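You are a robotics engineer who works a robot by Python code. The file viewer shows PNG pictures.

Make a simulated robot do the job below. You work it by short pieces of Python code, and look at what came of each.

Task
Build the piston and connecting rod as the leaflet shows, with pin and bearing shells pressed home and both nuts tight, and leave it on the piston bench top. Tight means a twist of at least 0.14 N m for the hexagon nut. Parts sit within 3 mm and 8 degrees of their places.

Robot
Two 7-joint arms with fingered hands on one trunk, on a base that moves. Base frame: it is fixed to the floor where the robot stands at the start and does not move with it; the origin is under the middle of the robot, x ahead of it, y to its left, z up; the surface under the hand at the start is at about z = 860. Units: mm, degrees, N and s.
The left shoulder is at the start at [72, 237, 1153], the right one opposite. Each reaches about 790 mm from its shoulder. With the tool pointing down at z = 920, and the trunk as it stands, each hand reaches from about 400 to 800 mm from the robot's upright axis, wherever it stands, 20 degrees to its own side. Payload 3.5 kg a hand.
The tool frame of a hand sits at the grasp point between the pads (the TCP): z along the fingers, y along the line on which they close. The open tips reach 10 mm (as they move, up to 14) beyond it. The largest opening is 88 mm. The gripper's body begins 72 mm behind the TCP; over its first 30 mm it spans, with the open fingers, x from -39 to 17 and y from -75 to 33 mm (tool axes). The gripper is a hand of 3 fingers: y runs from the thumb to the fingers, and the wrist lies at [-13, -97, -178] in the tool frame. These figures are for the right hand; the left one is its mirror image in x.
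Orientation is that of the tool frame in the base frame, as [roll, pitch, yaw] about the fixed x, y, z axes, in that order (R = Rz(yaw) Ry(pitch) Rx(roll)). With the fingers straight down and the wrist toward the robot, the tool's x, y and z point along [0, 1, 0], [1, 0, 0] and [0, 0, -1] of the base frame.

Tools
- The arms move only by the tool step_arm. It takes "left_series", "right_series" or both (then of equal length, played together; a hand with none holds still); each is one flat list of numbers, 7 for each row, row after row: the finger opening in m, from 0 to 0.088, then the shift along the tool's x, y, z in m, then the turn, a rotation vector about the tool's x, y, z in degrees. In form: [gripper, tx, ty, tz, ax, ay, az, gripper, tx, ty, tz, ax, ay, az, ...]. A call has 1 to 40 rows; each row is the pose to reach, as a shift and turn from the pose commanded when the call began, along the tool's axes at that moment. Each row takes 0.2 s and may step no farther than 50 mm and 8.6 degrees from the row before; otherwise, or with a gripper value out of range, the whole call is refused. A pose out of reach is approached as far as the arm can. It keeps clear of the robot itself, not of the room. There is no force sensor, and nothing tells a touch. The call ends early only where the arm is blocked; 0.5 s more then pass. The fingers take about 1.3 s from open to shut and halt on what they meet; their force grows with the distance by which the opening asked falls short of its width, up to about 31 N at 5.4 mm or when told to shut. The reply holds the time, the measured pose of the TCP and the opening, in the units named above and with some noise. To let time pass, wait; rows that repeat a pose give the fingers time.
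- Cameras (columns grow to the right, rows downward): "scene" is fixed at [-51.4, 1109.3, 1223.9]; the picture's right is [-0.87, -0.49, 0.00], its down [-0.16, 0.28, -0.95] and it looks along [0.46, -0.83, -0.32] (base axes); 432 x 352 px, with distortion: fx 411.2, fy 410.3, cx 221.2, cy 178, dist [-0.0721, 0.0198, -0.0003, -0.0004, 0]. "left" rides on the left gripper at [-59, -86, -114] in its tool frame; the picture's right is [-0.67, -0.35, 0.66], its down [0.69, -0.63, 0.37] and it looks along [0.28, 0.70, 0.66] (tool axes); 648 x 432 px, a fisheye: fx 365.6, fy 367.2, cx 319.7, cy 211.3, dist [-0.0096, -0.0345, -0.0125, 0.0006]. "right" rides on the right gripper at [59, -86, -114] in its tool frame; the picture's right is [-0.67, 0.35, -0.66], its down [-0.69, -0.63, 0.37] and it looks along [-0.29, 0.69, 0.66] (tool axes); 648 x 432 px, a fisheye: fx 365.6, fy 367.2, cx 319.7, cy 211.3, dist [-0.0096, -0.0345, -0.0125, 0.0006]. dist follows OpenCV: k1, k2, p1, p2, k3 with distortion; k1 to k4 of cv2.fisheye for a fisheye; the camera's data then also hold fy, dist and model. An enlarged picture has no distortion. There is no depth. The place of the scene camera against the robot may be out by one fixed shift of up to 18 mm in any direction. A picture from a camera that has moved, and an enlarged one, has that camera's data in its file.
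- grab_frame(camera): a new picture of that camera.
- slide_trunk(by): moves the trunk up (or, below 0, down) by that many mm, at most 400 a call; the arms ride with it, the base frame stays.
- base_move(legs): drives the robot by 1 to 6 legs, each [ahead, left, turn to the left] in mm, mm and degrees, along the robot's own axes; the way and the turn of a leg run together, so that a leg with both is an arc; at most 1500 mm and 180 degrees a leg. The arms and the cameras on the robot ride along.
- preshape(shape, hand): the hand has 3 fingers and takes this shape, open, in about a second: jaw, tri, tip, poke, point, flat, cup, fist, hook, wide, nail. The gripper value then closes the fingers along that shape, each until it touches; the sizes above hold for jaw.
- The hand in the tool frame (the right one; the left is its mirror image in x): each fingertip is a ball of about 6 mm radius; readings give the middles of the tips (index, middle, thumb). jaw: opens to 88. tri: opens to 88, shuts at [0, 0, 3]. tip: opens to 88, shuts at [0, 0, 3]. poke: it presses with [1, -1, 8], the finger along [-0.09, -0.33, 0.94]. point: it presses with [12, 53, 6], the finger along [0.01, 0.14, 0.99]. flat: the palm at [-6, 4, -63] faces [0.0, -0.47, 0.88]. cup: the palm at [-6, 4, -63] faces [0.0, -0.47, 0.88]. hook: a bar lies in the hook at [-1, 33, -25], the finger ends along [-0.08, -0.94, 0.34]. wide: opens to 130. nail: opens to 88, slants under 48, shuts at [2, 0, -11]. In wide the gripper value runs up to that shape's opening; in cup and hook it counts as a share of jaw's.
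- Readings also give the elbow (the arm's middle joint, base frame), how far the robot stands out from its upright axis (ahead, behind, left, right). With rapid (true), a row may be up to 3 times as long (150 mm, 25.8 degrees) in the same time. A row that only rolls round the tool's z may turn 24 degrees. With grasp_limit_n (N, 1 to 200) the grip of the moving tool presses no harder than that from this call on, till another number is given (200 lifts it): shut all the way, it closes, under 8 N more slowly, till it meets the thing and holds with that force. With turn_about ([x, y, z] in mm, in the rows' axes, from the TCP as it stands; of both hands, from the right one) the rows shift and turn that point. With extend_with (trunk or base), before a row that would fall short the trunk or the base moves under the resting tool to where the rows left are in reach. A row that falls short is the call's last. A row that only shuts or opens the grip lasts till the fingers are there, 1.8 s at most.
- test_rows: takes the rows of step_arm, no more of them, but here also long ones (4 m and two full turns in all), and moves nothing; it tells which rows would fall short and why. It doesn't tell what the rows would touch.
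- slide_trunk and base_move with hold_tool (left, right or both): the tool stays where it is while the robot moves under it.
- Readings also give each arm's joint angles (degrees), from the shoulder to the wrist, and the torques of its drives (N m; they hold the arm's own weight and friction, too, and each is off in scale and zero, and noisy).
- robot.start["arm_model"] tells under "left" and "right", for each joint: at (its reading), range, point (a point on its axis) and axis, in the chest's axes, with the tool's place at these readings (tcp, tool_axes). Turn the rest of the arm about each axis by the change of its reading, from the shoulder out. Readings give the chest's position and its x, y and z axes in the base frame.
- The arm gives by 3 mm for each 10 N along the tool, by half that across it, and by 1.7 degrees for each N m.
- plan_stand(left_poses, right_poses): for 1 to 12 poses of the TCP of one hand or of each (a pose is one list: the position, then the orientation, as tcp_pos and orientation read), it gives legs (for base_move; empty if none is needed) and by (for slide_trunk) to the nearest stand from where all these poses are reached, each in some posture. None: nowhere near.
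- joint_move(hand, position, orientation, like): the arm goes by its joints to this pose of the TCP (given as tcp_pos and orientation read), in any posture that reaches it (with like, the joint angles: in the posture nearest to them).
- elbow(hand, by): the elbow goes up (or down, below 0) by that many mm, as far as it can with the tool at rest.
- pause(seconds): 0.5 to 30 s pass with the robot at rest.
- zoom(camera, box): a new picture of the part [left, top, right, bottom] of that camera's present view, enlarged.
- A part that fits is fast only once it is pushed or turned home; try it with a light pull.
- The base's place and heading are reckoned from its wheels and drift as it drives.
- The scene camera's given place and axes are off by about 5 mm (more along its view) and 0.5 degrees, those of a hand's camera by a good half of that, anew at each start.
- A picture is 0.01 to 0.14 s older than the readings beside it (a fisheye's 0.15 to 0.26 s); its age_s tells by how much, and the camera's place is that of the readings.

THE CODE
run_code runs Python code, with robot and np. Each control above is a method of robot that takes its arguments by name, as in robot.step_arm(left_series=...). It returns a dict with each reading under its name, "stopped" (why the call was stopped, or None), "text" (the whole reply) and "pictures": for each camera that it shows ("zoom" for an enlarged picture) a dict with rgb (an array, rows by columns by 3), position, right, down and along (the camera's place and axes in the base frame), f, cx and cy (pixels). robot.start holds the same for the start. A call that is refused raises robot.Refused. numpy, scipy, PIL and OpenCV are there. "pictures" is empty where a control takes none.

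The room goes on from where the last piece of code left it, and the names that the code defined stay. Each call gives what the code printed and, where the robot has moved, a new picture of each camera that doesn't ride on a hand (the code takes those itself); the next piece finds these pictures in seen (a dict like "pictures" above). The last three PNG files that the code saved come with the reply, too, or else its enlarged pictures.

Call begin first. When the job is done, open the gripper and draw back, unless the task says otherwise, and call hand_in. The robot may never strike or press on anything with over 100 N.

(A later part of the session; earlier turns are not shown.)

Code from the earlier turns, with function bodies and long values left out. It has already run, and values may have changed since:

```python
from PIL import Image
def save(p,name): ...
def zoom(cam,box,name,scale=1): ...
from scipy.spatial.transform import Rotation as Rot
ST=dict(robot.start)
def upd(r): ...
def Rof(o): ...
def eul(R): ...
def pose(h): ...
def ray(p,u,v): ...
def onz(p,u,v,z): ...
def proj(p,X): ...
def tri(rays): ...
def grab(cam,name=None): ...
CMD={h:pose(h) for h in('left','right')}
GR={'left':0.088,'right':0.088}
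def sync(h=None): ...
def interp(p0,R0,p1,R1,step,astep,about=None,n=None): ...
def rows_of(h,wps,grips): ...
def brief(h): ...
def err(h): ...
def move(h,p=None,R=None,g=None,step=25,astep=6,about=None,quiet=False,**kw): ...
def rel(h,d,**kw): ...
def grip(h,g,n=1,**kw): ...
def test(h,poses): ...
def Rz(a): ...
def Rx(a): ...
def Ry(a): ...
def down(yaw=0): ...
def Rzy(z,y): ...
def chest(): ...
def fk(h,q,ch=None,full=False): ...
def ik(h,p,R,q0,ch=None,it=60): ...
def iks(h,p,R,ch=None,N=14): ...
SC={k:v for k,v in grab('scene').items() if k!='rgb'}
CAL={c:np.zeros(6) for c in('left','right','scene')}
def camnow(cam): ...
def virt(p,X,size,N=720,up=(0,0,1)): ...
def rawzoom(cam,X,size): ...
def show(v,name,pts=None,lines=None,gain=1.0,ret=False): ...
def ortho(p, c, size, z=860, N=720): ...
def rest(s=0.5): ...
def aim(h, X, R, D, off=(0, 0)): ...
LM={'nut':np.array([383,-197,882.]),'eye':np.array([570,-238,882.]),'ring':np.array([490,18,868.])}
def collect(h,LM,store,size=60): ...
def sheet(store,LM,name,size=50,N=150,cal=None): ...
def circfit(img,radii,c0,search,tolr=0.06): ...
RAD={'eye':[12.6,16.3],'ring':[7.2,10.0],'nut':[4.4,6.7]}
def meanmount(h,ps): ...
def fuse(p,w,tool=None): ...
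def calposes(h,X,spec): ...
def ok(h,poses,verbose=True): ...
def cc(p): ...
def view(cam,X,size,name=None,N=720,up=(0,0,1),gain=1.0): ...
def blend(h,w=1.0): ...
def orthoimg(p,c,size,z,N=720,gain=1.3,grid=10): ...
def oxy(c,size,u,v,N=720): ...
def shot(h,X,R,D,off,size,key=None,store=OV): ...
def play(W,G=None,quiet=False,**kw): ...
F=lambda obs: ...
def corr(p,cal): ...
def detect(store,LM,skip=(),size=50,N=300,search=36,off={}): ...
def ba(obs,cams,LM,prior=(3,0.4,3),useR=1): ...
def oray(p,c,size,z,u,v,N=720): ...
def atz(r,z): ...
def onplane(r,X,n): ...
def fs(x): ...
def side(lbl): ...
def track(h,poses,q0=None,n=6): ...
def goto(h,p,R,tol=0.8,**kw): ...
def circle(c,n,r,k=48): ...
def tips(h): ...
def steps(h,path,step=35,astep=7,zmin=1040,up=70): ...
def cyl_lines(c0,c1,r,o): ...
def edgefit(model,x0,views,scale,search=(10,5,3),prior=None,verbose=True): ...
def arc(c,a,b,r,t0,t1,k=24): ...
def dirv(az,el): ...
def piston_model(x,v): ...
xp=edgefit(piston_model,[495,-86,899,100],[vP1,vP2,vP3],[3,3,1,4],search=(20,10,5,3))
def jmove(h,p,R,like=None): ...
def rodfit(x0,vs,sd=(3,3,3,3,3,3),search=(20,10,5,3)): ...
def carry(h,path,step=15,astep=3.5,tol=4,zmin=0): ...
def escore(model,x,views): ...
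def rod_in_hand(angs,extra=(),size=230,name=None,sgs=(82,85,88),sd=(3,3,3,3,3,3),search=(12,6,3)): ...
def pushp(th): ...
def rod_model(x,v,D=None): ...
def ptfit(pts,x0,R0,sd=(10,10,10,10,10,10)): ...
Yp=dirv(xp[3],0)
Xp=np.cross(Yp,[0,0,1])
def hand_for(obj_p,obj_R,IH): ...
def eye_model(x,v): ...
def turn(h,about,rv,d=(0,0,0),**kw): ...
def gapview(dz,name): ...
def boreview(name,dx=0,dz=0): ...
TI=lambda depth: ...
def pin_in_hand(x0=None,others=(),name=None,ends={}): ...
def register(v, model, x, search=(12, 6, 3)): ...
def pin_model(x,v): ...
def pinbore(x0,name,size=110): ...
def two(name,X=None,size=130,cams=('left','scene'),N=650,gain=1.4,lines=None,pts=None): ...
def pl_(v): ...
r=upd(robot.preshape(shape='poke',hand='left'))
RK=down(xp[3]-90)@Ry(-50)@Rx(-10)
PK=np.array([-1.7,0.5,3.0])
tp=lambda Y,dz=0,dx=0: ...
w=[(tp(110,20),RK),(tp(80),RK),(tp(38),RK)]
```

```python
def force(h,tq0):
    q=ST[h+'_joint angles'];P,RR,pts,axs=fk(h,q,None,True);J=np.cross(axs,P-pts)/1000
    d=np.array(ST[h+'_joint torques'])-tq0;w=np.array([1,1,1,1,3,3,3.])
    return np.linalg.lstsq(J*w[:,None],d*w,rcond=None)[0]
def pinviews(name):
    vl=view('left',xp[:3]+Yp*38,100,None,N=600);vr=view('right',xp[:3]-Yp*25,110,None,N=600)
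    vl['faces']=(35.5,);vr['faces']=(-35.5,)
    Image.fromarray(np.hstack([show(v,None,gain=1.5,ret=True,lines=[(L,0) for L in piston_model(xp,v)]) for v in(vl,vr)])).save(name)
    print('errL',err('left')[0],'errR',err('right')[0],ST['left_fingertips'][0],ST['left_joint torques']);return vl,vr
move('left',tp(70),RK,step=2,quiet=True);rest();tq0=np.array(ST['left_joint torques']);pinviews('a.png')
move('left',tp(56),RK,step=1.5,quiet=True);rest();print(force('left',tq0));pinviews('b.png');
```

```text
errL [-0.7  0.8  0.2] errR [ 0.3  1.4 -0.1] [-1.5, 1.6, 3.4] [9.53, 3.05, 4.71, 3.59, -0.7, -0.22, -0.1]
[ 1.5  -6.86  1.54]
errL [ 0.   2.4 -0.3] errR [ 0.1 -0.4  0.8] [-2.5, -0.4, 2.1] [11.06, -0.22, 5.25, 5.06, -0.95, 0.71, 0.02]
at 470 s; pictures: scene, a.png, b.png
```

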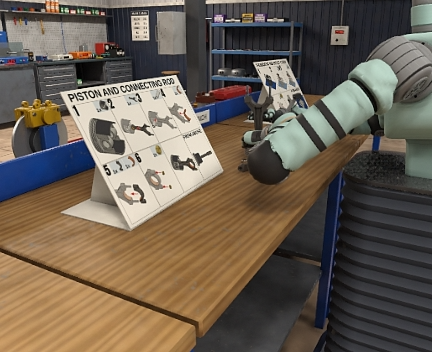

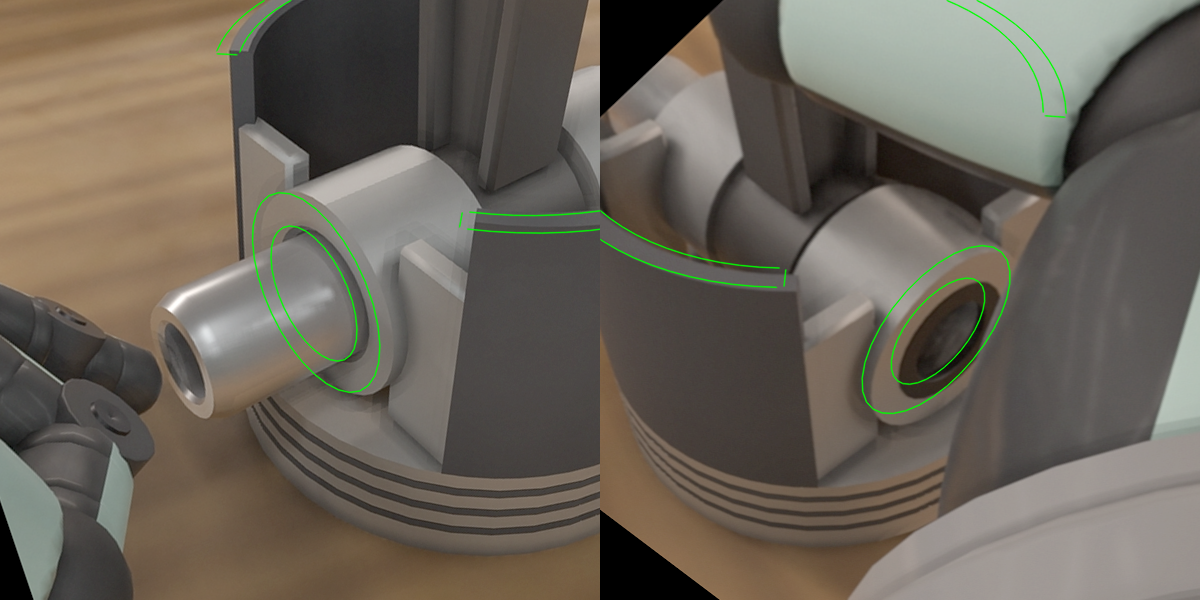

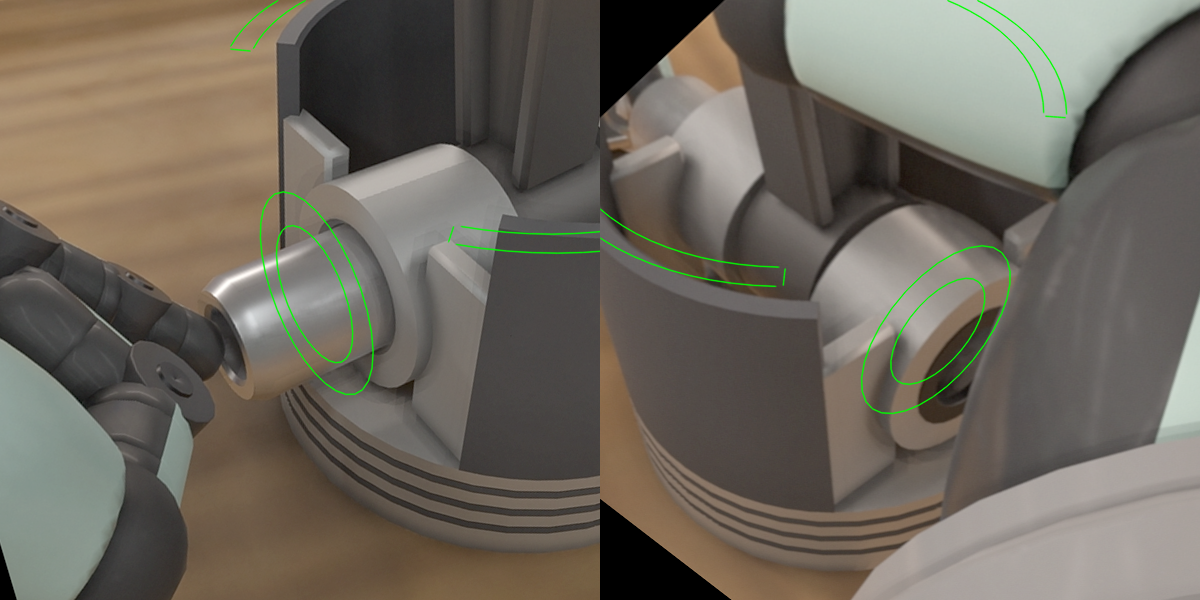

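```python
move('left',tp(75),RK,step=4,quiet=True)
move('left',tp(105,25),down(xp[3]-90)@Ry(-30)@Rx(-5),step=12,quiet=True)
r=upd(robot.elbow(hand='left',by=110));rest();print(brief('left'),ST['left_elbow'])
def piston_model(x,v):
    c=np.array([x[0],x[1],x[2]]);Y=dirv(x[3],0);X=np.cross(Y,[0,0,1]);Z=np.array([0,0,1.]);o=v['position'];L=[]
    if v.get('skirt',True):
        for s in v.get('sides',(0,180)):
            L+=[arc(c+Z*31.1,X,Y,45.2,s-47,s+47),arc(c+Z*31.1,X,Y,41.3,s-47,s+47)]
            for e in(-48.3,48.3): 
                d=X*np.cos(np.radians(s+e))+Y*np.sin(np.radians(s+e));L.append(c+Z*31.1+np.outer(np.linspace(41.6,45,6),d))
    for y in v.get('faces',()):
        L+=[arc(c+Y*y,X,Z,18,*v.get('arc',(0,360)),32),arc(c+Y*y,X,Z,12.2,*v.get('arc',(0,360)),32)]
    return L
def fitpiston(name,cams=('left','scene'),sd=(3,3,0.7,3),size=130,search=(24,12,6,3),x0=None):
    global xp,Xp,Yp
    x0=xp if x0 is None else x0
    vs=[view(c,x0[:3]+[0,0,10],size,None,N=560) for c in cams]
    for v in vs:
        side=(v['position']-x0[:3])@dirv(x0[3],0);v['faces']=(35.7*np.sign(side),) if abs(side)>55 else ()
    c=[(escore(piston_model,x0+[dx,dy,0,da],vs),dx,dy,da) for dx in(-4,-2,0,2,4) for dy in(-6,-4,-2,0,2,4) for da in(-3,0,3)];_,dx,dy,da=max(c)
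    xp=edgefit(piston_model,x0+[dx,dy,0,da],vs,sd,search=(10,5,3));Yp=dirv(xp[3],0);Xp=np.cross(Yp,[0,0,1])
    Image.fromarray(np.hstack([show(v,None,gain=1.5,ret=True,lines=[(L,0) for L in piston_model(xp,v)]) for v in vs])).save(name);return vs
vs=fitpiston('a.png',('left','scene','right'))
print(brief('right'),err('right'),ST['right_fingertips'])
```

```text
left: [473.6, 22.7, 927.0] [175.1, 30.2, 101.4] open 0.0 q [81.4, 47.9, -88.5, 123.1, 46.0, -82.8, 158.1] [335.7, 368.7, 1149.0]
fit [497.48 -92.07 899.9  101.58] inl 0.67
right: [497.9, -89.4, 987.8] [7.0, -85.5, -87.1] open 19.1 q [25.1, 38.2, -23.2, 97.2, 137.8, -37.7, 19.4] (array([-0.1, -0.3,  0.6]), array([-0.1,  0.2,  0.1])) [[4.3, 16.4, 3.0], [-9.8, 15.1, 3.9], [0.1, -18.5, 1.7]]
at 474 s; pictures: scene, a.png
```

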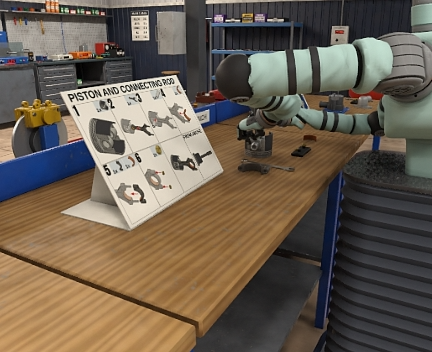

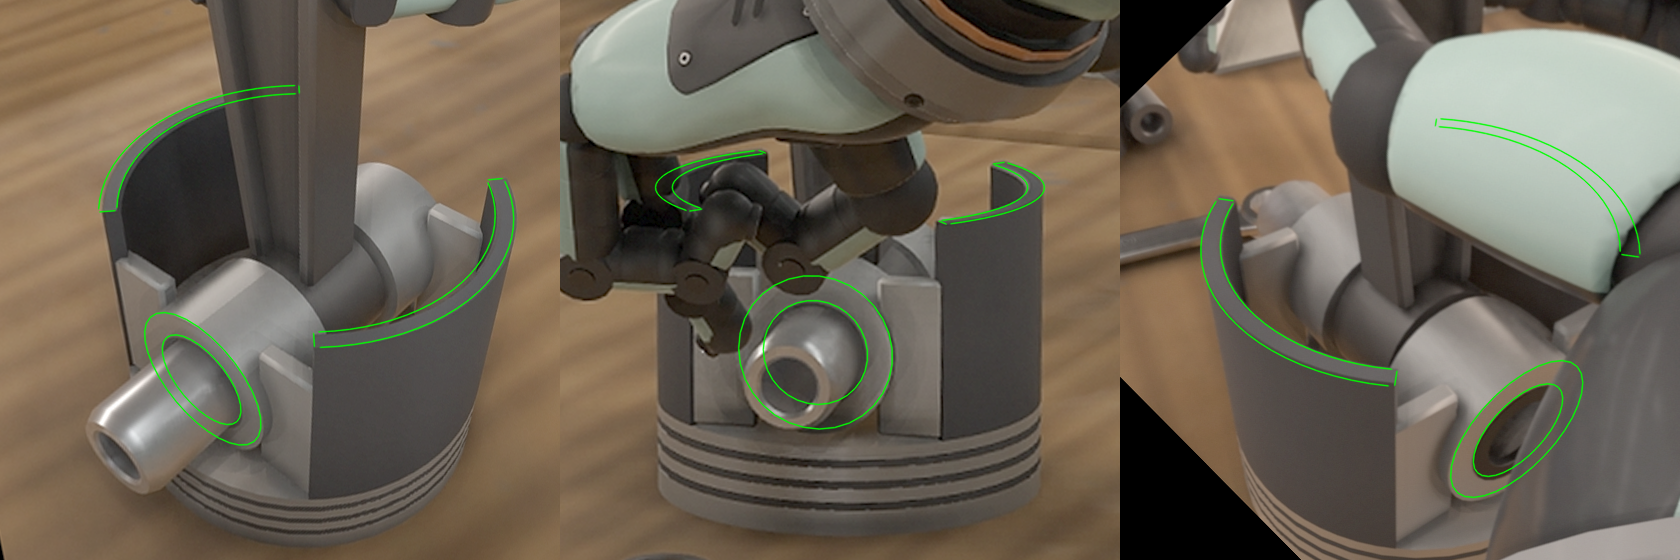

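```python
E,e=tri([ray(vs[0],113,456),ray(vs[1],230,381)]);d=E-xp[:3];print('pin end',d@Xp,d@Yp,d[2],e)
p,R=CMD['right'];d=p-xp[:3];print('right tcp rel',d@Xp,d@Yp,d[2])
def swing(p,R,a):
    Q=Rot.from_rotvec(Yp*a,degrees=True).as_matrix();return xp[:3]+Q@(p-xp[:3]),Q@R
p1=p-Yp*5
w=[swing(p1,R,a) for a in(0,10,20,30,39.5)];print(w[-1][0]-xp[:3])
print(ok('right',w));track('right',w)
```

```text
pin end -0.4462750575370612 61.944573584153716 -0.2102373408507674 [0.05604801039542507, 0.056048010395620185]
right tcp rel 1.0563404731536028 2.825354115553039 87.25430818760401
[55.61  9.17 66.66]
True
   right [499. -94. 987.] [ 21.  24.  -8.  96. 122. -55.  35.] 0.0 elbow [ 159. -350.  906.] wrist [ 434. -284.  959.]
   right [514. -91. 986.] [ 24.  23.  -7.  95. 113. -59.  52.] 0.0 elbow [ 173. -346.  911.] wrist [ 446. -282.  976.]
   right [528. -88. 982.] [ 27.  24.  -8.  93. 108. -62.  66.] 0.0 elbow [ 190. -348.  920.] wrist [ 460. -279.  990.]
   right [542. -85. 975.] [ 31.  26.  -9.  91. 105. -66.  79.] 0.0 elbow [ 208. -351.  932.] wrist [ 476. -276. 1002.]
   right [553. -83. 967.] [ 35.  27. -12.  87. 105. -70.  89.] 0.0 elbow [ 226. -353.  945.] wrist [ 493. -272. 1010.]
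at 474 s; pictures: scene
```

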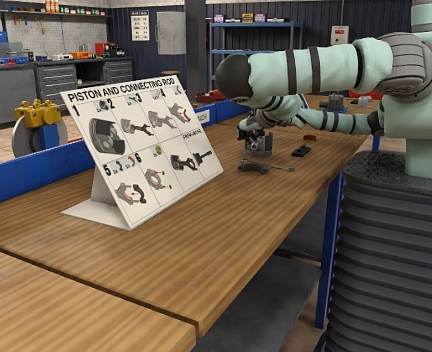

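```python
move('right',p1,R,step=2,quiet=True)
w=[swing(p1,R,a) for a in np.arange(2,39.6,2.5)]
play({'right':w});rest();print(ST['right_elbow'],ST['right_fingertips'],ST['right_joint torques'])
vs=two('a.png',X=xp[:3]+Xp*35+[0,0,50],size=240,lines=lambda v:[(L,0) for L in piston_model(xp,v)])
```

```text
right: [553.3, -81.6, 967.5] [-86.0, -51.2, 4.4] open 19.0 q [51.7, 54.0, -53.4, 88.8, 137.7, -33.5, 65.3] err (array([0.2, 1.3, 0.9]), array([ 0.1, -0. ,  0.1]))
[259.3, -438.0, 1054.9] [[4.3, 16.4, 3.0], [-10.4, 15.9, 3.9], [0.1, -18.5, 1.7]] [12.48, 5.97, 7.21, 2.01, 0.38, 0.58, -0.01]
at 479 s; pictures: scene, a.png
```

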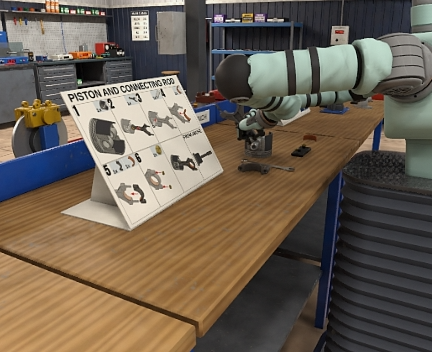

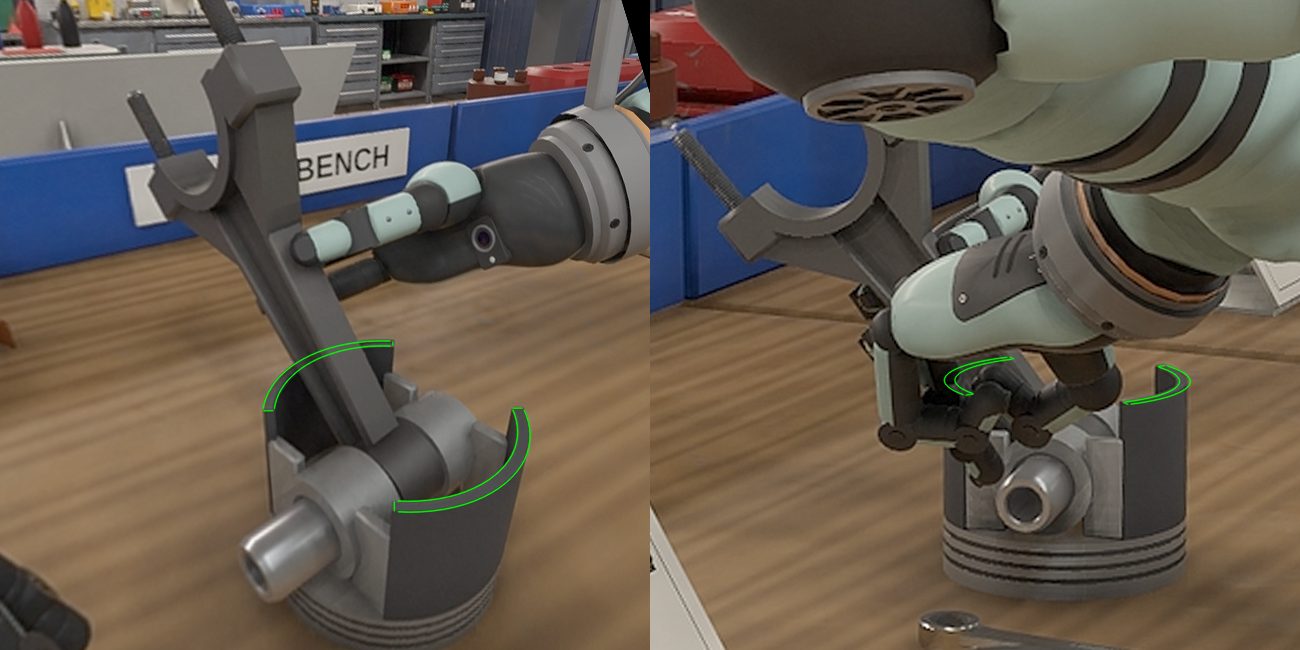

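```python
for g in(22,26,32,48): grip('right',g,quiet=True)
rest(1)
rel('right',-Yp*70+[0,0,10],step=15);rest(1)
vs=fitpiston('a.png',('left','scene','right'),size=170)
```

```text
right: [569.0, -151.4, 976.1] [-86.1, -51.3, 4.6] open 46.6 q [47.4, 56.4, -43.9, 82.1, 145.5, -47.9, 62.7] err (array([ 1.9,  0.1, -0.5]), array([ 0. , -0.1,  0.3]))
fit [497.09 -91.65 899.3  100.95] inl 0.53
at 486 s; pictures: scene, a.png
```

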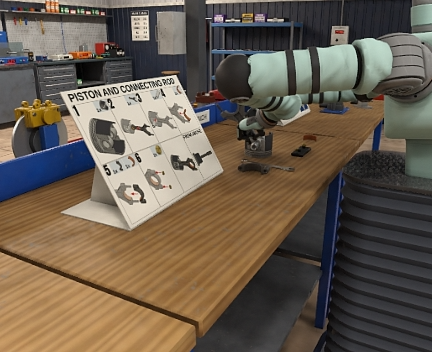

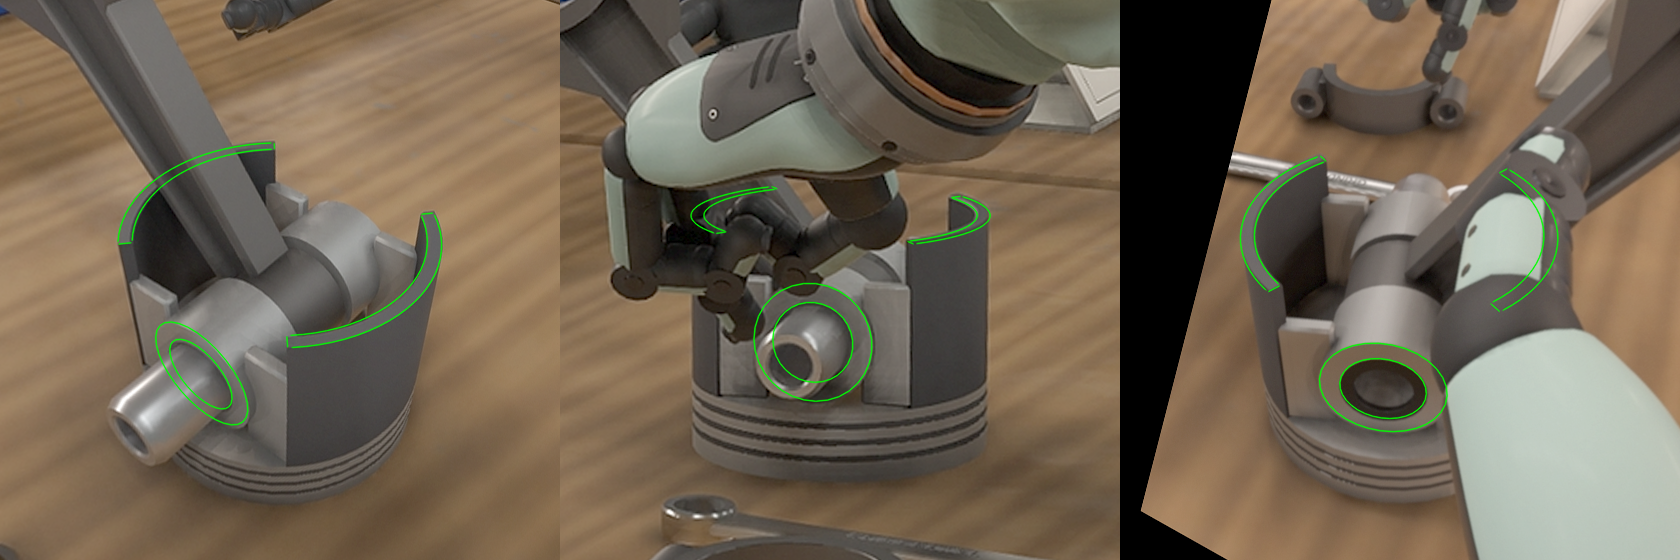

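```python
xp[2]=899.6;xp[3]=101.3;Yp=dirv(xp[3],0);Xp=np.cross(Yp,[0,0,1])
RB=down(xp[3]-90+3)@Ry(55)
print([np.round([(RB@np.array(t))@Xp,(RB@np.array(t))@Yp,(RB@np.array(t))[2]],1) for t in([5,25,3],[-9,25,3],[0,-25,3])])
tb=lambda Y,dz=0: xp[:3]+Yp*Y+[0,0,dz]-RB@[2.5,0,3]
w=[(tb(-95,50),RB),(tb(-60),RB),(tb(-40),RB)]
blend('right',0.6)
print(ok('right',w))
move('right',*w[0],g=38,step=20,astep=6,quiet=True);print(ST['right_elbow'])
goto('right',tb(-50),RB,step=12);rest()
vs=two('a.png',X=xp[:3]-Yp*35,size=120,cams=('right',),pts=tips('right'),lines=lambda v:[(L,0) for L in piston_model(xp,dict(v,faces=(-35.7,)))])
```

```text
[array([24.7,  6.6,  2.4]), array([25.1, -1.4, -9.1]), array([-25.1,   1.1,  -1.7])]
True
[197.7, -478.3, 1056.1]
right: [509.7, -145.3, 898.5] [179.6, -55.0, 104.4] open 38.4 q [35.7, 55.8, -38.3, 95.6, 115.0, -39.8, 26.5] err (array([ 1.9, -0.8, -0.8]), array([ 0.1, -0.2, -0.2])) elbow [202.1, -459.6, 1024.9]
at 491 s; pictures: scene, a.png
```

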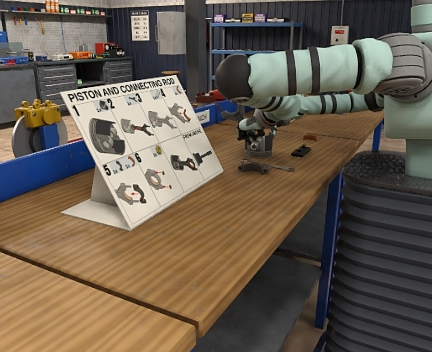

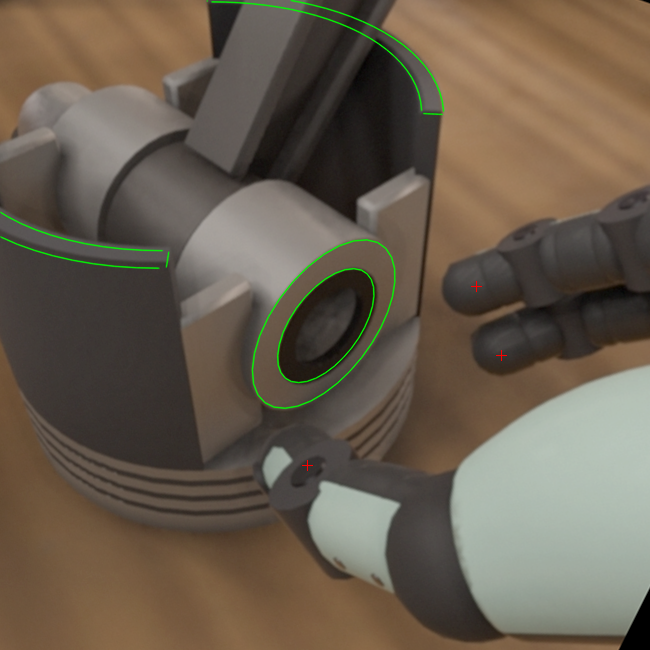

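```python
RB=down(xp[3]-90-3)@Ry(55)
move('right',tb(-48),RB,step=5,quiet=True);rest();blend('right',0.5)
move('right',tb(-40.5),RB,step=2);rest()
d=tips('right')-xp[:3];print(np.round(np.stack([d@Xp,d@Yp,d[:,2]],1),1))
RK=down(xp[3]-90)@Ry(-50)@Rx(-10)
steps('left',[(tp(100,15),RK)],step=15,zmin=1030,up=60)
goto('left',tp(72),RK,step=10);rest();tq0=np.array(ST['left_joint torques']);tqr=np.array(ST['right_joint torques'])
pinviews('a.png')
move('left',tp(56),RK,step=1.5,quiet=True);rest();print(force('left',tq0),force('right',tqr));pinviews('b.png');
```

```text
right: [506.8, -134.6, 899.4] [-179.9, -54.9, 98.0] open 38.4 q [36.2, 58.4, -43.0, 101.5, 99.3, -29.6, 41.0] err (array([1.2, 0.6, 0.1]), array([-0.1,  0. , -0.2]))
[[ 26.5 -40.2   2.6]
 [ 26.3 -48.2 -10.8]
 [-23.3 -41.4  -1.2]]
left: [475.3, 10.5, 915.0] [170.2, 50.2, 101.6] open 0.0 q [58.4, 46.3, -75.9, 122.7, 17.1, -75.9, 162.9] (array([-0.6,  1.1, -0.1]), array([-0.2,  0.1,  0.1])) [287.3, 398.4, 1048.2]
left: [481.6, -17.9, 900.3] [170.3, 50.1, 101.6] open 0.0 q [52.5, 38.6, -70.6, 116.8, 15.0, -75.1, 155.8] err (array([0.3, 0.1, 0.2]), array([-0.1,  0.2,  0.1])) elbow [282.0, 371.5, 1008.3]
errL [ 0.3 -0.3  0.1] errR [1.2 0.5 0.1] [-1.2, 1.6, 1.9] [9.48, 3.13, 4.61, 3.83, -0.66, -0.22, -0.06]
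[-0.09 -4.57 -0.  ] [-2.18  2.55  0.37]
errL [-0.1  1.9  1.4] errR [ 0.7 -1.4  0.7] [-2.3, -1.2, 1.5] [9.69, 0.44, 4.32, 4.84, -0.6, 0.37, -0.05]
at 500 s; pictures: scene, a.png, b.png
```

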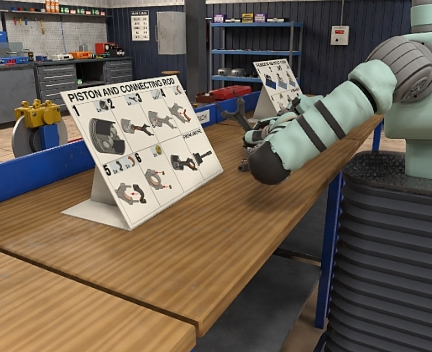

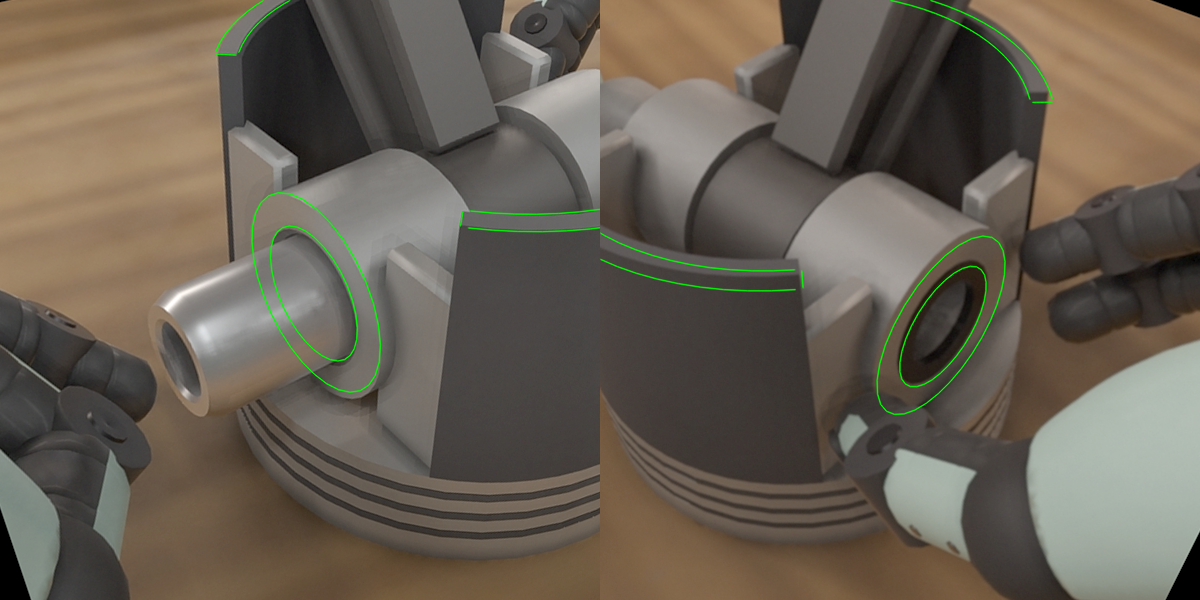

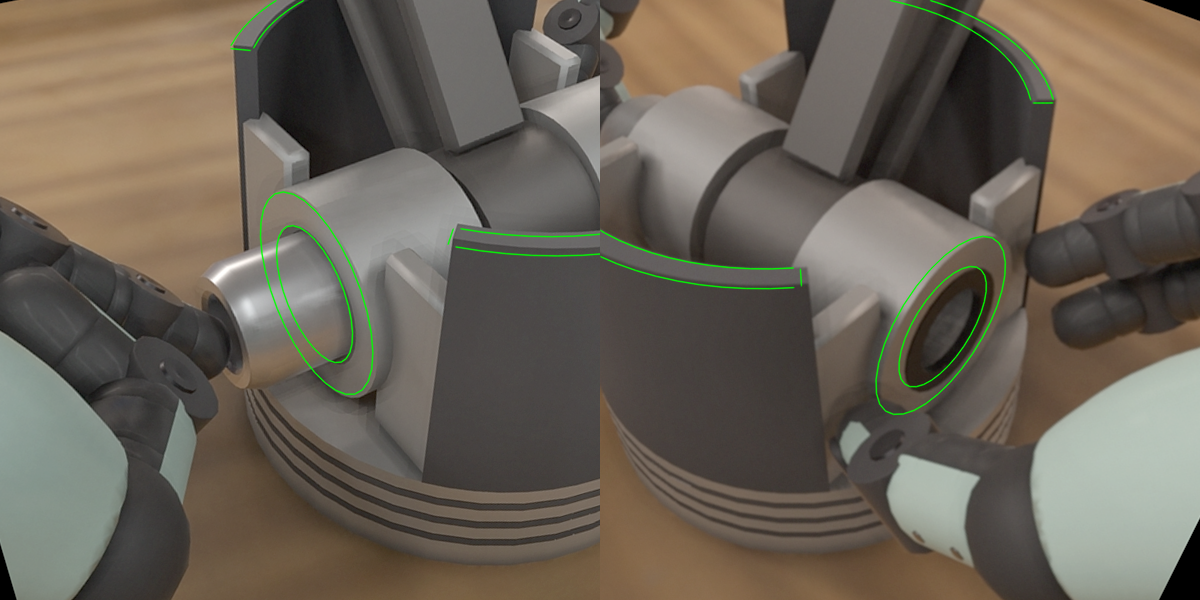

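```python
for Y in(50,44):
    move('left',tp(Y),RK,step=1.5,quiet=True);rest();print(Y,force('left',tq0),force('right',tqr),err('left')[0],err('right')[0],ST['left_fingertips'][0])
pinviews('a.png');
```

```text
50 [ 1.3  -4.79 -0.56] [-0.04  3.38 -0.32] [ 0.   0.1 -0.5] [ 0.2 -1.2  0.7] [-0.9, 1.2, 3.3]
44 [ 1.13 -5.5   0.65] [-0.68  3.31  0.41] [0.4 1.2 0.6] [ 0.5 -1.5  0.5] [-1.8, 0.0, 2.3]
errL [0.4 1.2 0.6] errR [ 0.5 -1.5  0.5] [-1.8, 0.0, 2.3] [10.36, -0.11, 4.74, 4.86, -0.78, 0.31, 0.01]
at 503 s; pictures: scene, a.png
```

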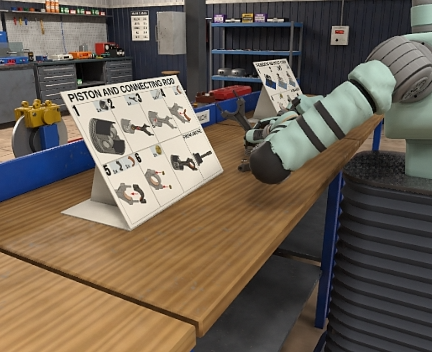

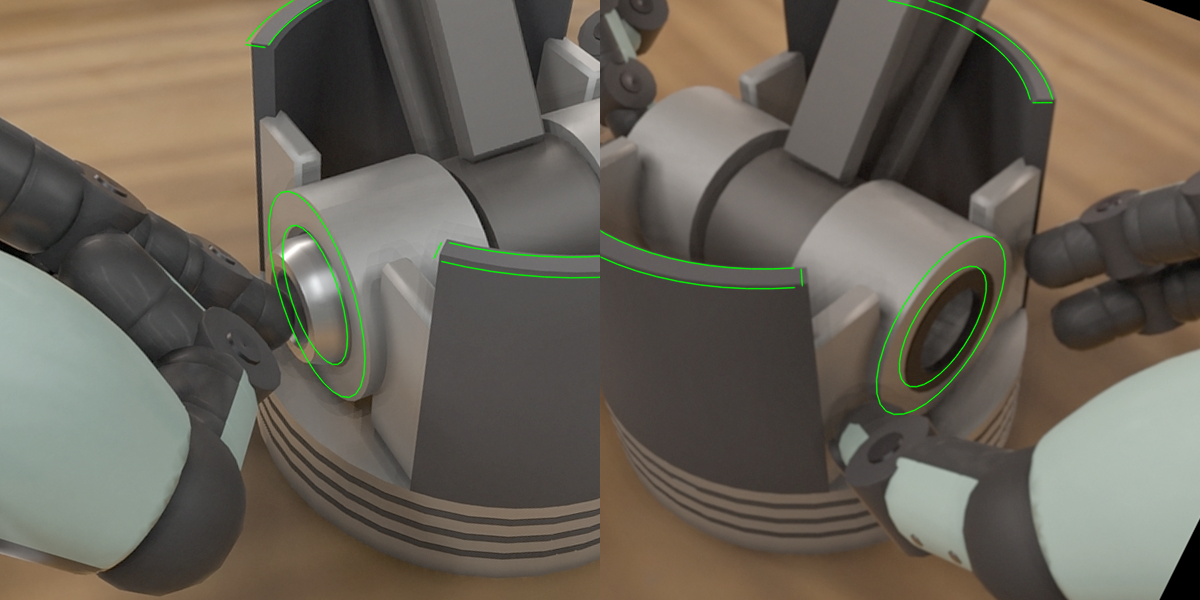

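```python
for Y in(40,37,35,33,31,29):
    move('left',tp(Y,1.2),RK,step=1.2,quiet=True);rest();F=force('left',tq0);print(Y,F,force('right',tqr),err('left')[0],err('right')[0],ST['left_fingertips'][0])
    if np.linalg.norm(F)>16: break
pinviews('a.png');
```

```text
40 [ 2.2  -4.45 -0.78] [-0.24  2.35 -0.18] [0.2 1.4 0.9] [ 1.2 -0.1 -0.2] [-0.7, 4.5, 3.9]
37 [ 0.26 -6.73 -0.45] [-1.71  1.65  0.96] [-0.   2.6  0.6] [ 1.4 -0.5 -0.2] [-1.8, -0.3, 2.7]
35 [ 2.21 -8.88 -0.33] [-0.52  5.59 -1.21] [-0.4  3.7  1. ] [ 1.  -0.8  0.7] [-1.8, -0.3, 2.7]
33 [  2.12 -12.3    1.08] [-1.97  7.16  0.11] [0.4 4.6 0.4] [ 2.3 -2.4  0.4] [-1.3, -0.4, 0.7]
31 [  4.64 -16.79  -0.66] [-1.82  9.36  0.46] [ 0.5  5.5 -0.5] [ 2.4 -2.8  0.2] [-1.3, -0.4, 0.7]
errL [ 0.5  5.5 -0.5] errR [ 2.4 -2.8  0.2] [-1.3, -0.4, 0.7] [12.01, -4.63, 4.39, 5.84, -0.6, 1.64, 0.07]
at 511 s; pictures: scene, a.png
```

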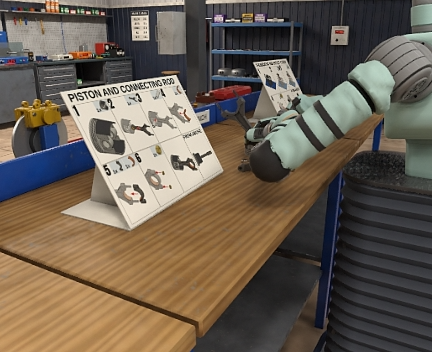

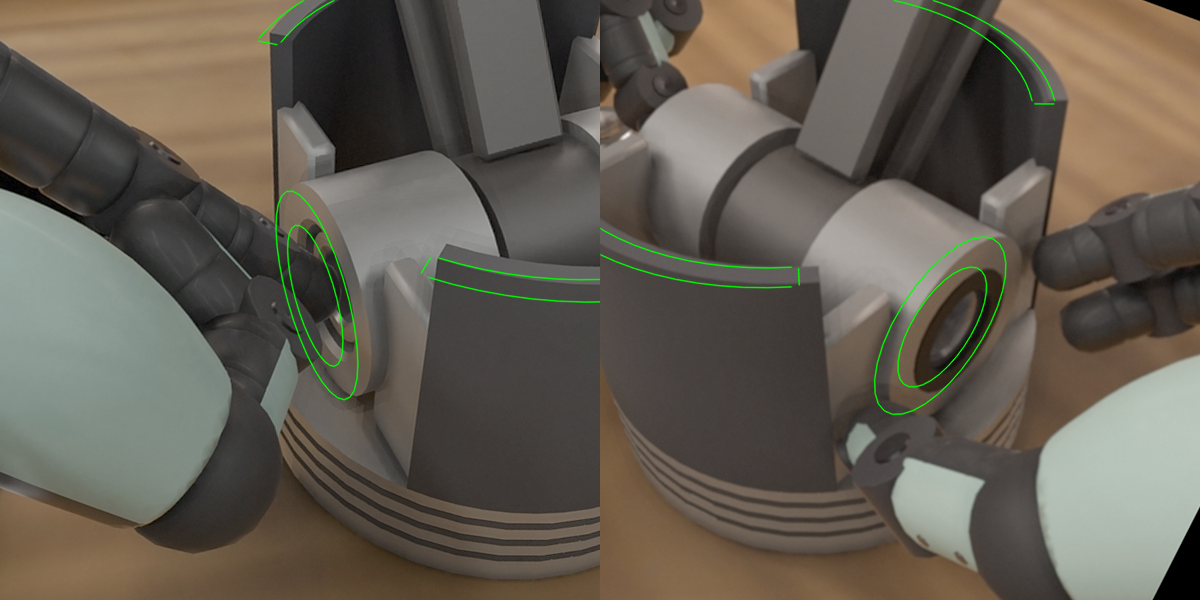

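```python
move('left',tp(45,1.2),RK,step=2,quiet=True);move('left',tp(85,5),RK,step=10,quiet=True);rest()
vl=view('left',xp[:3]+Yp*34,45,None,N=600);vr=view('right',xp[:3]-Yp*37,45,None,N=600)
Image.fromarray(np.hstack([show(v,None,gain=1.8,ret=True) for v in(vl,vr)])).save('a.png')
for v in(vl,vr):
    d=v['position']-xp[:3];print(d@Xp,d@Yp,d[2])
```

```text
-108.60632745376643 129.58522368981326 118.65912248396023
-84.61283330905194 -97.83753047078983 113.17052936572156
at 514 s; pictures: scene, a.png
```

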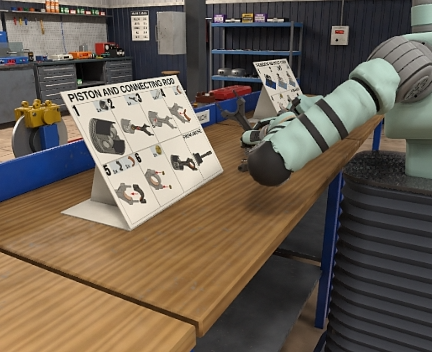

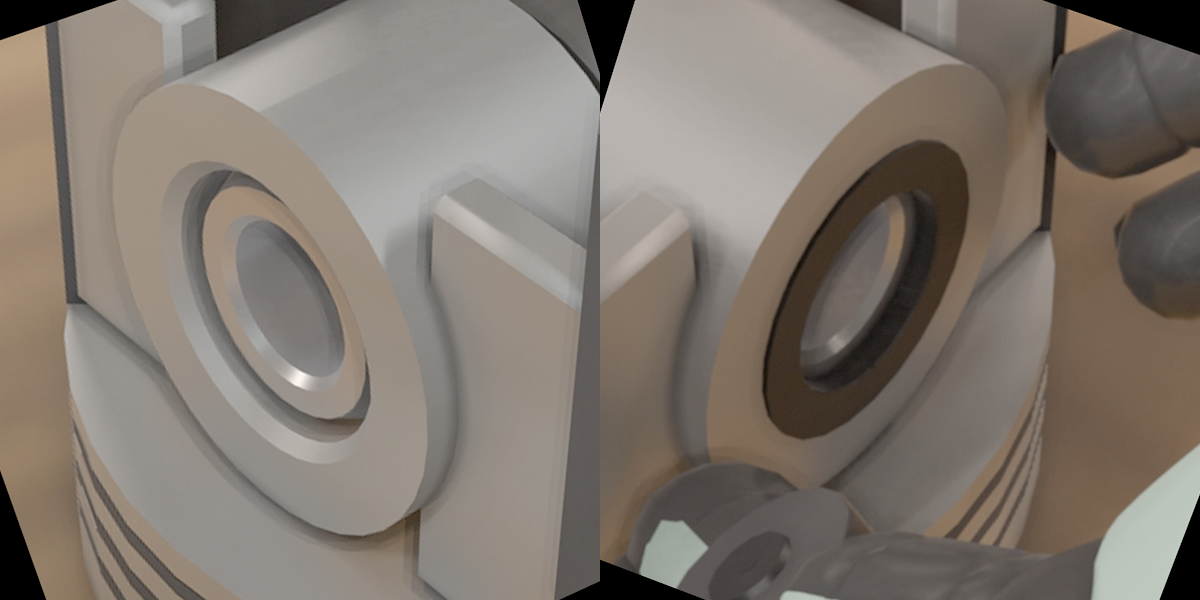

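```python
move('right',tb(-80,10),RB,step=10,quiet=True)
steps('right',[([500,-260,1000],down(0)@Ry(20)),([480,-330,1020],down(0))])
steps('left',[(tp(115,45),down(5)@Ry(-25)),([450,50,1020],down(-5))],zmin=1050)
r=upd(robot.preshape(shape='jaw',hand='left'));GR['left']=0.088;rest()
ps=cc(dict(grab('scene'),cam='scene'))
print(onz(ps,198,321,860),onz(ps,381,125,860),onz(ps,300,205,860))
p=zoom('scene',[280,120,432,352],'a.png',1.6)
print(ST['stands out'])
```

```text
right: [500.8, -258.0, 1000.2] [-180.0, -19.9, 89.5] open 38.9 q [53.0, 85.0, -45.9, 118.2, 86.3, -58.2, 76.2] (array([0.8, 2. , 0.2]), array([-0.1,  0. , -0.5])) [182.2, -518.5, 1180.7]
right: [479.2, -328.6, 1019.0] [180.0, 0.2, 90.1] open 38.9 q [57.2, 92.8, -47.2, 122.0, 87.9, -72.7, 73.4] (array([-0.8,  1.4, -1. ]), array([-0.2, -0. ,  0.1])) [157.2, -521.3, 1214.6]
left: [472.5, 25.3, 945.4] [-179.8, 25.1, 95.2] open 0.0 q [66.7, 46.8, -64.3, 121.4, 60.4, -87.1, 128.5] (array([-0.4,  1.2,  0.3]), array([-0.1,  0.2,  0.1])) [314.8, 388.3, 1093.1]
left: [448.9, 50.6, 1020.2] [179.7, 0.1, 85.2] open 0.0 q [88.4, 48.5, -69.0, 123.9, 90.4, -109.0, 123.9] (array([-1.1,  0.6,  0.2]), array([-0.1, -0.3,  0.2])) [341.9, 360.4, 1196.4]
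[210.78 718.31 860.  ] [ 226.63 -822.66  860.  ] [229.89 256.72 860.  ]
[535.0, 230.0, 417.0, 593.0]
at 523 s; pictures: scene, a.png
```

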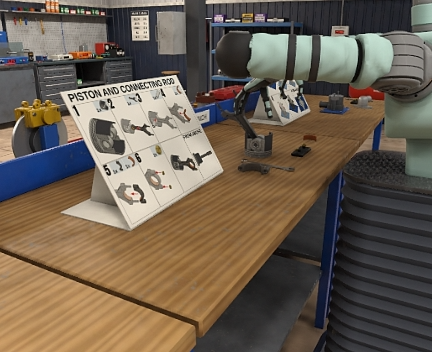

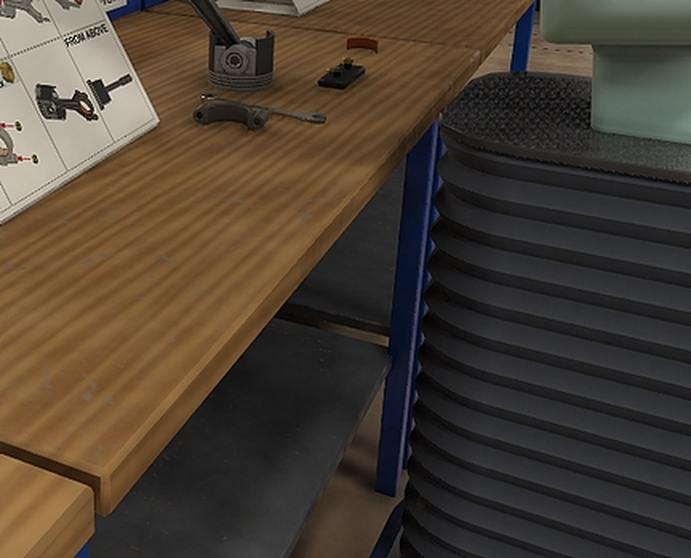

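```python
steps('left',[([435,160,1050],down(-5))]);steps('right',[([470,-220,1060],down(0))])
r=upd(robot.base_move(legs=[[0,-130,0]]));print(r['stopped']);rest(1);sync();print(ST['text'])
```

```text
left: [435.6, 160.7, 1050.0] [179.8, 0.4, 85.3] open 85.7 q [82.0, 72.2, -60.2, 134.7, 94.0, -99.5, 108.8] (array([0.6, 0.7, 0. ]), array([-0.4, -0.2,  0.3])) [262.7, 462.5, 1214.7]
right: [471.2, -219.0, 1060.2] [180.0, 0.2, 90.0] open 38.9 q [74.4, 77.3, -51.9, 127.4, 95.2, -98.1, 98.5] (array([1.2, 1. , 0.2]), array([-0.2, -0. , -0. ])) [240.5, -481.5, 1210.7]
None
t: 529.0
left_tcp_pos: [434.3, 32.7, 1050.0]
left_orientation: [179.9, 0.3, 85.2]
left_opening: 85.7
left_shape: jaw
left_fingertips: [[-5.0, 48.8, 2.2], [10.2, 50.1, 3.2], [0.1, -50.0, 1.0]]
left_joint angles: [82.0, 72.2, -60.2, 134.7, 94.0, -99.6, 108.8]
left_joint torques: [9.01, 4.23, 4.86, 0.04, -0.52, -0.19, -0.07]
left_elbow: [262.8, 331.9, 1215.3]
right_tcp_pos: [471.0, -346.3, 1059.8]
right_orientation: [180.0, 0.2, 90.1]
right_opening: 38.9
right_shape: jaw
right_fingertips: [[5.3, 25.5, 2.9], [-10.2, 25.4, 3.9], [-0.4, -25.7, 3.6]]
right_joint angles: [74.4, 77.3, -51.9, 127.4, 95.2, -98.1, 98.5]
right_joint torques: [9.61, 4.84, 5.86, -0.79, -0.32, 0.05, -0.03]
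right_elbow: [238.6, -611.8, 1206.3]
trunk travel left (down, up): [-248.0, 207.0]
robot x, y, heading: [-0.7, -127.5, 0.4]
stands out: [526.0, 230.0, 522.0, 545.0]
chest position: [6.2, -128.4, 1170.1]
chest axes: [[0.9932, 0.0019, -0.1168], [-0.0019, 1.0, 0.0002], [0.1168, 0.0001, 0.9932]]
at 529 s; pictures: scene
```

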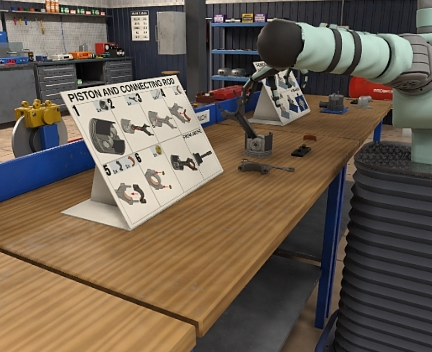

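```python
VD=[]
def lmcheck(h,k):
    rest();p=rawzoom(h,LM[k],60);X=LM[k];img,H=ortho(cc(p),X,50,X[2],300)
    x,s=circfit(img,[r*6 for r in RAD[k]],(149.5,149.5),42);d=oxy(X,50,x[0],x[1],300)-X[:2];print(h,k,'offset',d,'scale',x[2],'score',s,cc(p)['position']);return img
move('left',[480,35,960],down(-5)@Rx(15),step=25,quiet=True);i1=lmcheck('left','ring')
move('left',[470,40,960],down(-60)@Rx(5),step=25,quiet=True);i2=lmcheck('left','ring')
move('right',[410,-240,975],down(0)@Rx(20),step=25,quiet=True);i3=lmcheck('right','nut')
Image.fromarray(np.hstack([i1,i2,i3])).save('a.png');print(ST['left_elbow'],ST['right_elbow'])
```

```text
left ring offset [-1.17  1.  ] scale 1.1939568258209987 score 6.530994704771372 [ 422.38  -21.36 1099.89]
left ring offset [-0.58  0.79] scale 1.6143778338801928 score 5.787286833517973 [ 379.84   75.45 1087.59]
right nut offset [-0.4   0.75] scale -0.1705661653184628 score 11.27986423544323 [ 371.74 -180.   1110.66]
[255.4, 337.6, 1132.2] [314.6, -534.6, 1177.9]
at 537 s; pictures: scene, a.png
```

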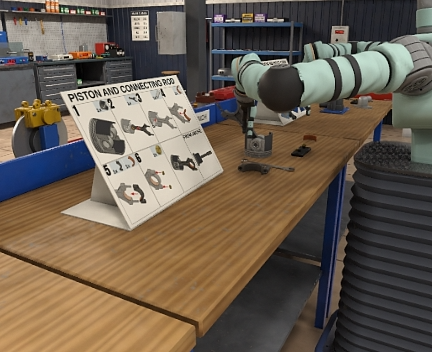

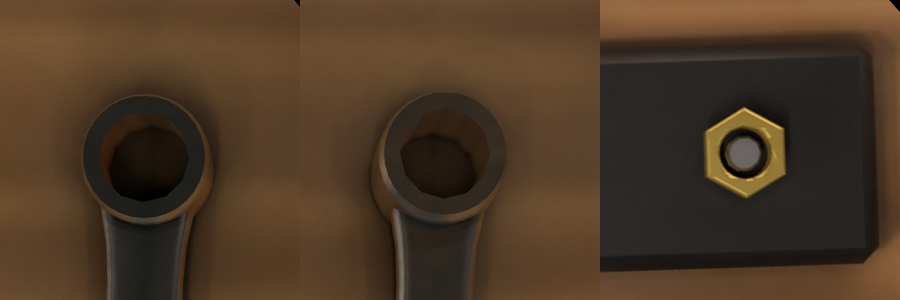

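```python
Rc=np.stack([SC['right'],SC['down'],SC['along']],1);CAL['scene'][:3]+=Rc.T@np.array([-0.7,0.85,0])
ZT=859.6
SH=dict(ro=24.6,ri=22.6,w=17.8)
def shell_model(x,v):
    # frame: origin at the circle's centre (mid width), X along the chord, Y toward the apex, Z the axis
    R=Rot.from_rotvec(x[3:6],degrees=True).as_matrix()@v['R0'];c=x[:3];X,Y,Z=R.T;o=v['position'];s=v.setdefault('sgn',1 if (o-c)@Z>0 else -1);w=SH['w']/2
    a0,a1=v.get('arc',(2,178))
    L=[arc(c+Z*s*w,X,Y,SH['ro'],a0,a1,30),arc(c+Z*s*w,X,Y,SH['ri'],a0,a1,30)]
    if 'far' in v: L.append(arc(c-Z*s*w,X,Y,SH[v['far'][0]],*v['far'][1:],24))
    for e in v.get('sends',()): 
        for r in(SH['ro'],SH['ri']): L.append(c+X*e*r+np.outer(np.linspace(-w+1,w-1,10),Z))
    return L
steps('left',[([450,40,1040],down(-60))])
RS=down(4.3);cB=np.array([408.5,-357.4,ZT+8.9])
w=[(cB+[0,-8,45],RS),(cB+[0,-8,3],RS)];print(ok('right',w))
move('right',cB+[0,-8,70],RS,g=64,step=30,quiet=True);goto('right',*w[0],step=15);rest()
v=view('right',cB+[0,-12,0],85,None,N=640);v['R0']=Rz(4.3+180);v['far']=('ri',40,170)
xs=edgefit(shell_model,np.r_[cB,0,0,0],[v],[2,2,0.2,0.05,0.05,3],search=(14,7,3))
show(v,'a.png',lines=shell_model(xs,v),pts=tips('right'),gain=1.3)
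```

```text
left: [450.6, 39.3, 1039.6] [-179.8, -0.2, 30.3] open 85.7 q [65.8, 73.6, -45.6, 118.5, 113.8, -73.2, 19.3] (array([ 0.6, -0.7, -0.4]), array([ 0.3, -0.1,  0.3])) [238.8, 352.9, 1175.5]
True
right: [408.2, -365.6, 913.2] [179.9, 0.0, 94.5] open 63.1 q [49.0, 80.5, -57.7, 138.4, 60.7, -80.3, 98.5] err (array([-0.3, -0.2, -0.3]), array([ 0. , -0.1,  0.2])) elbow [184.9, -640.4, 1147.3]
fit [ 408.48 -356.43  868.54   -0.     -0.01    0.14] inl 0.98
at 541 s; pictures: scene, a.png
```

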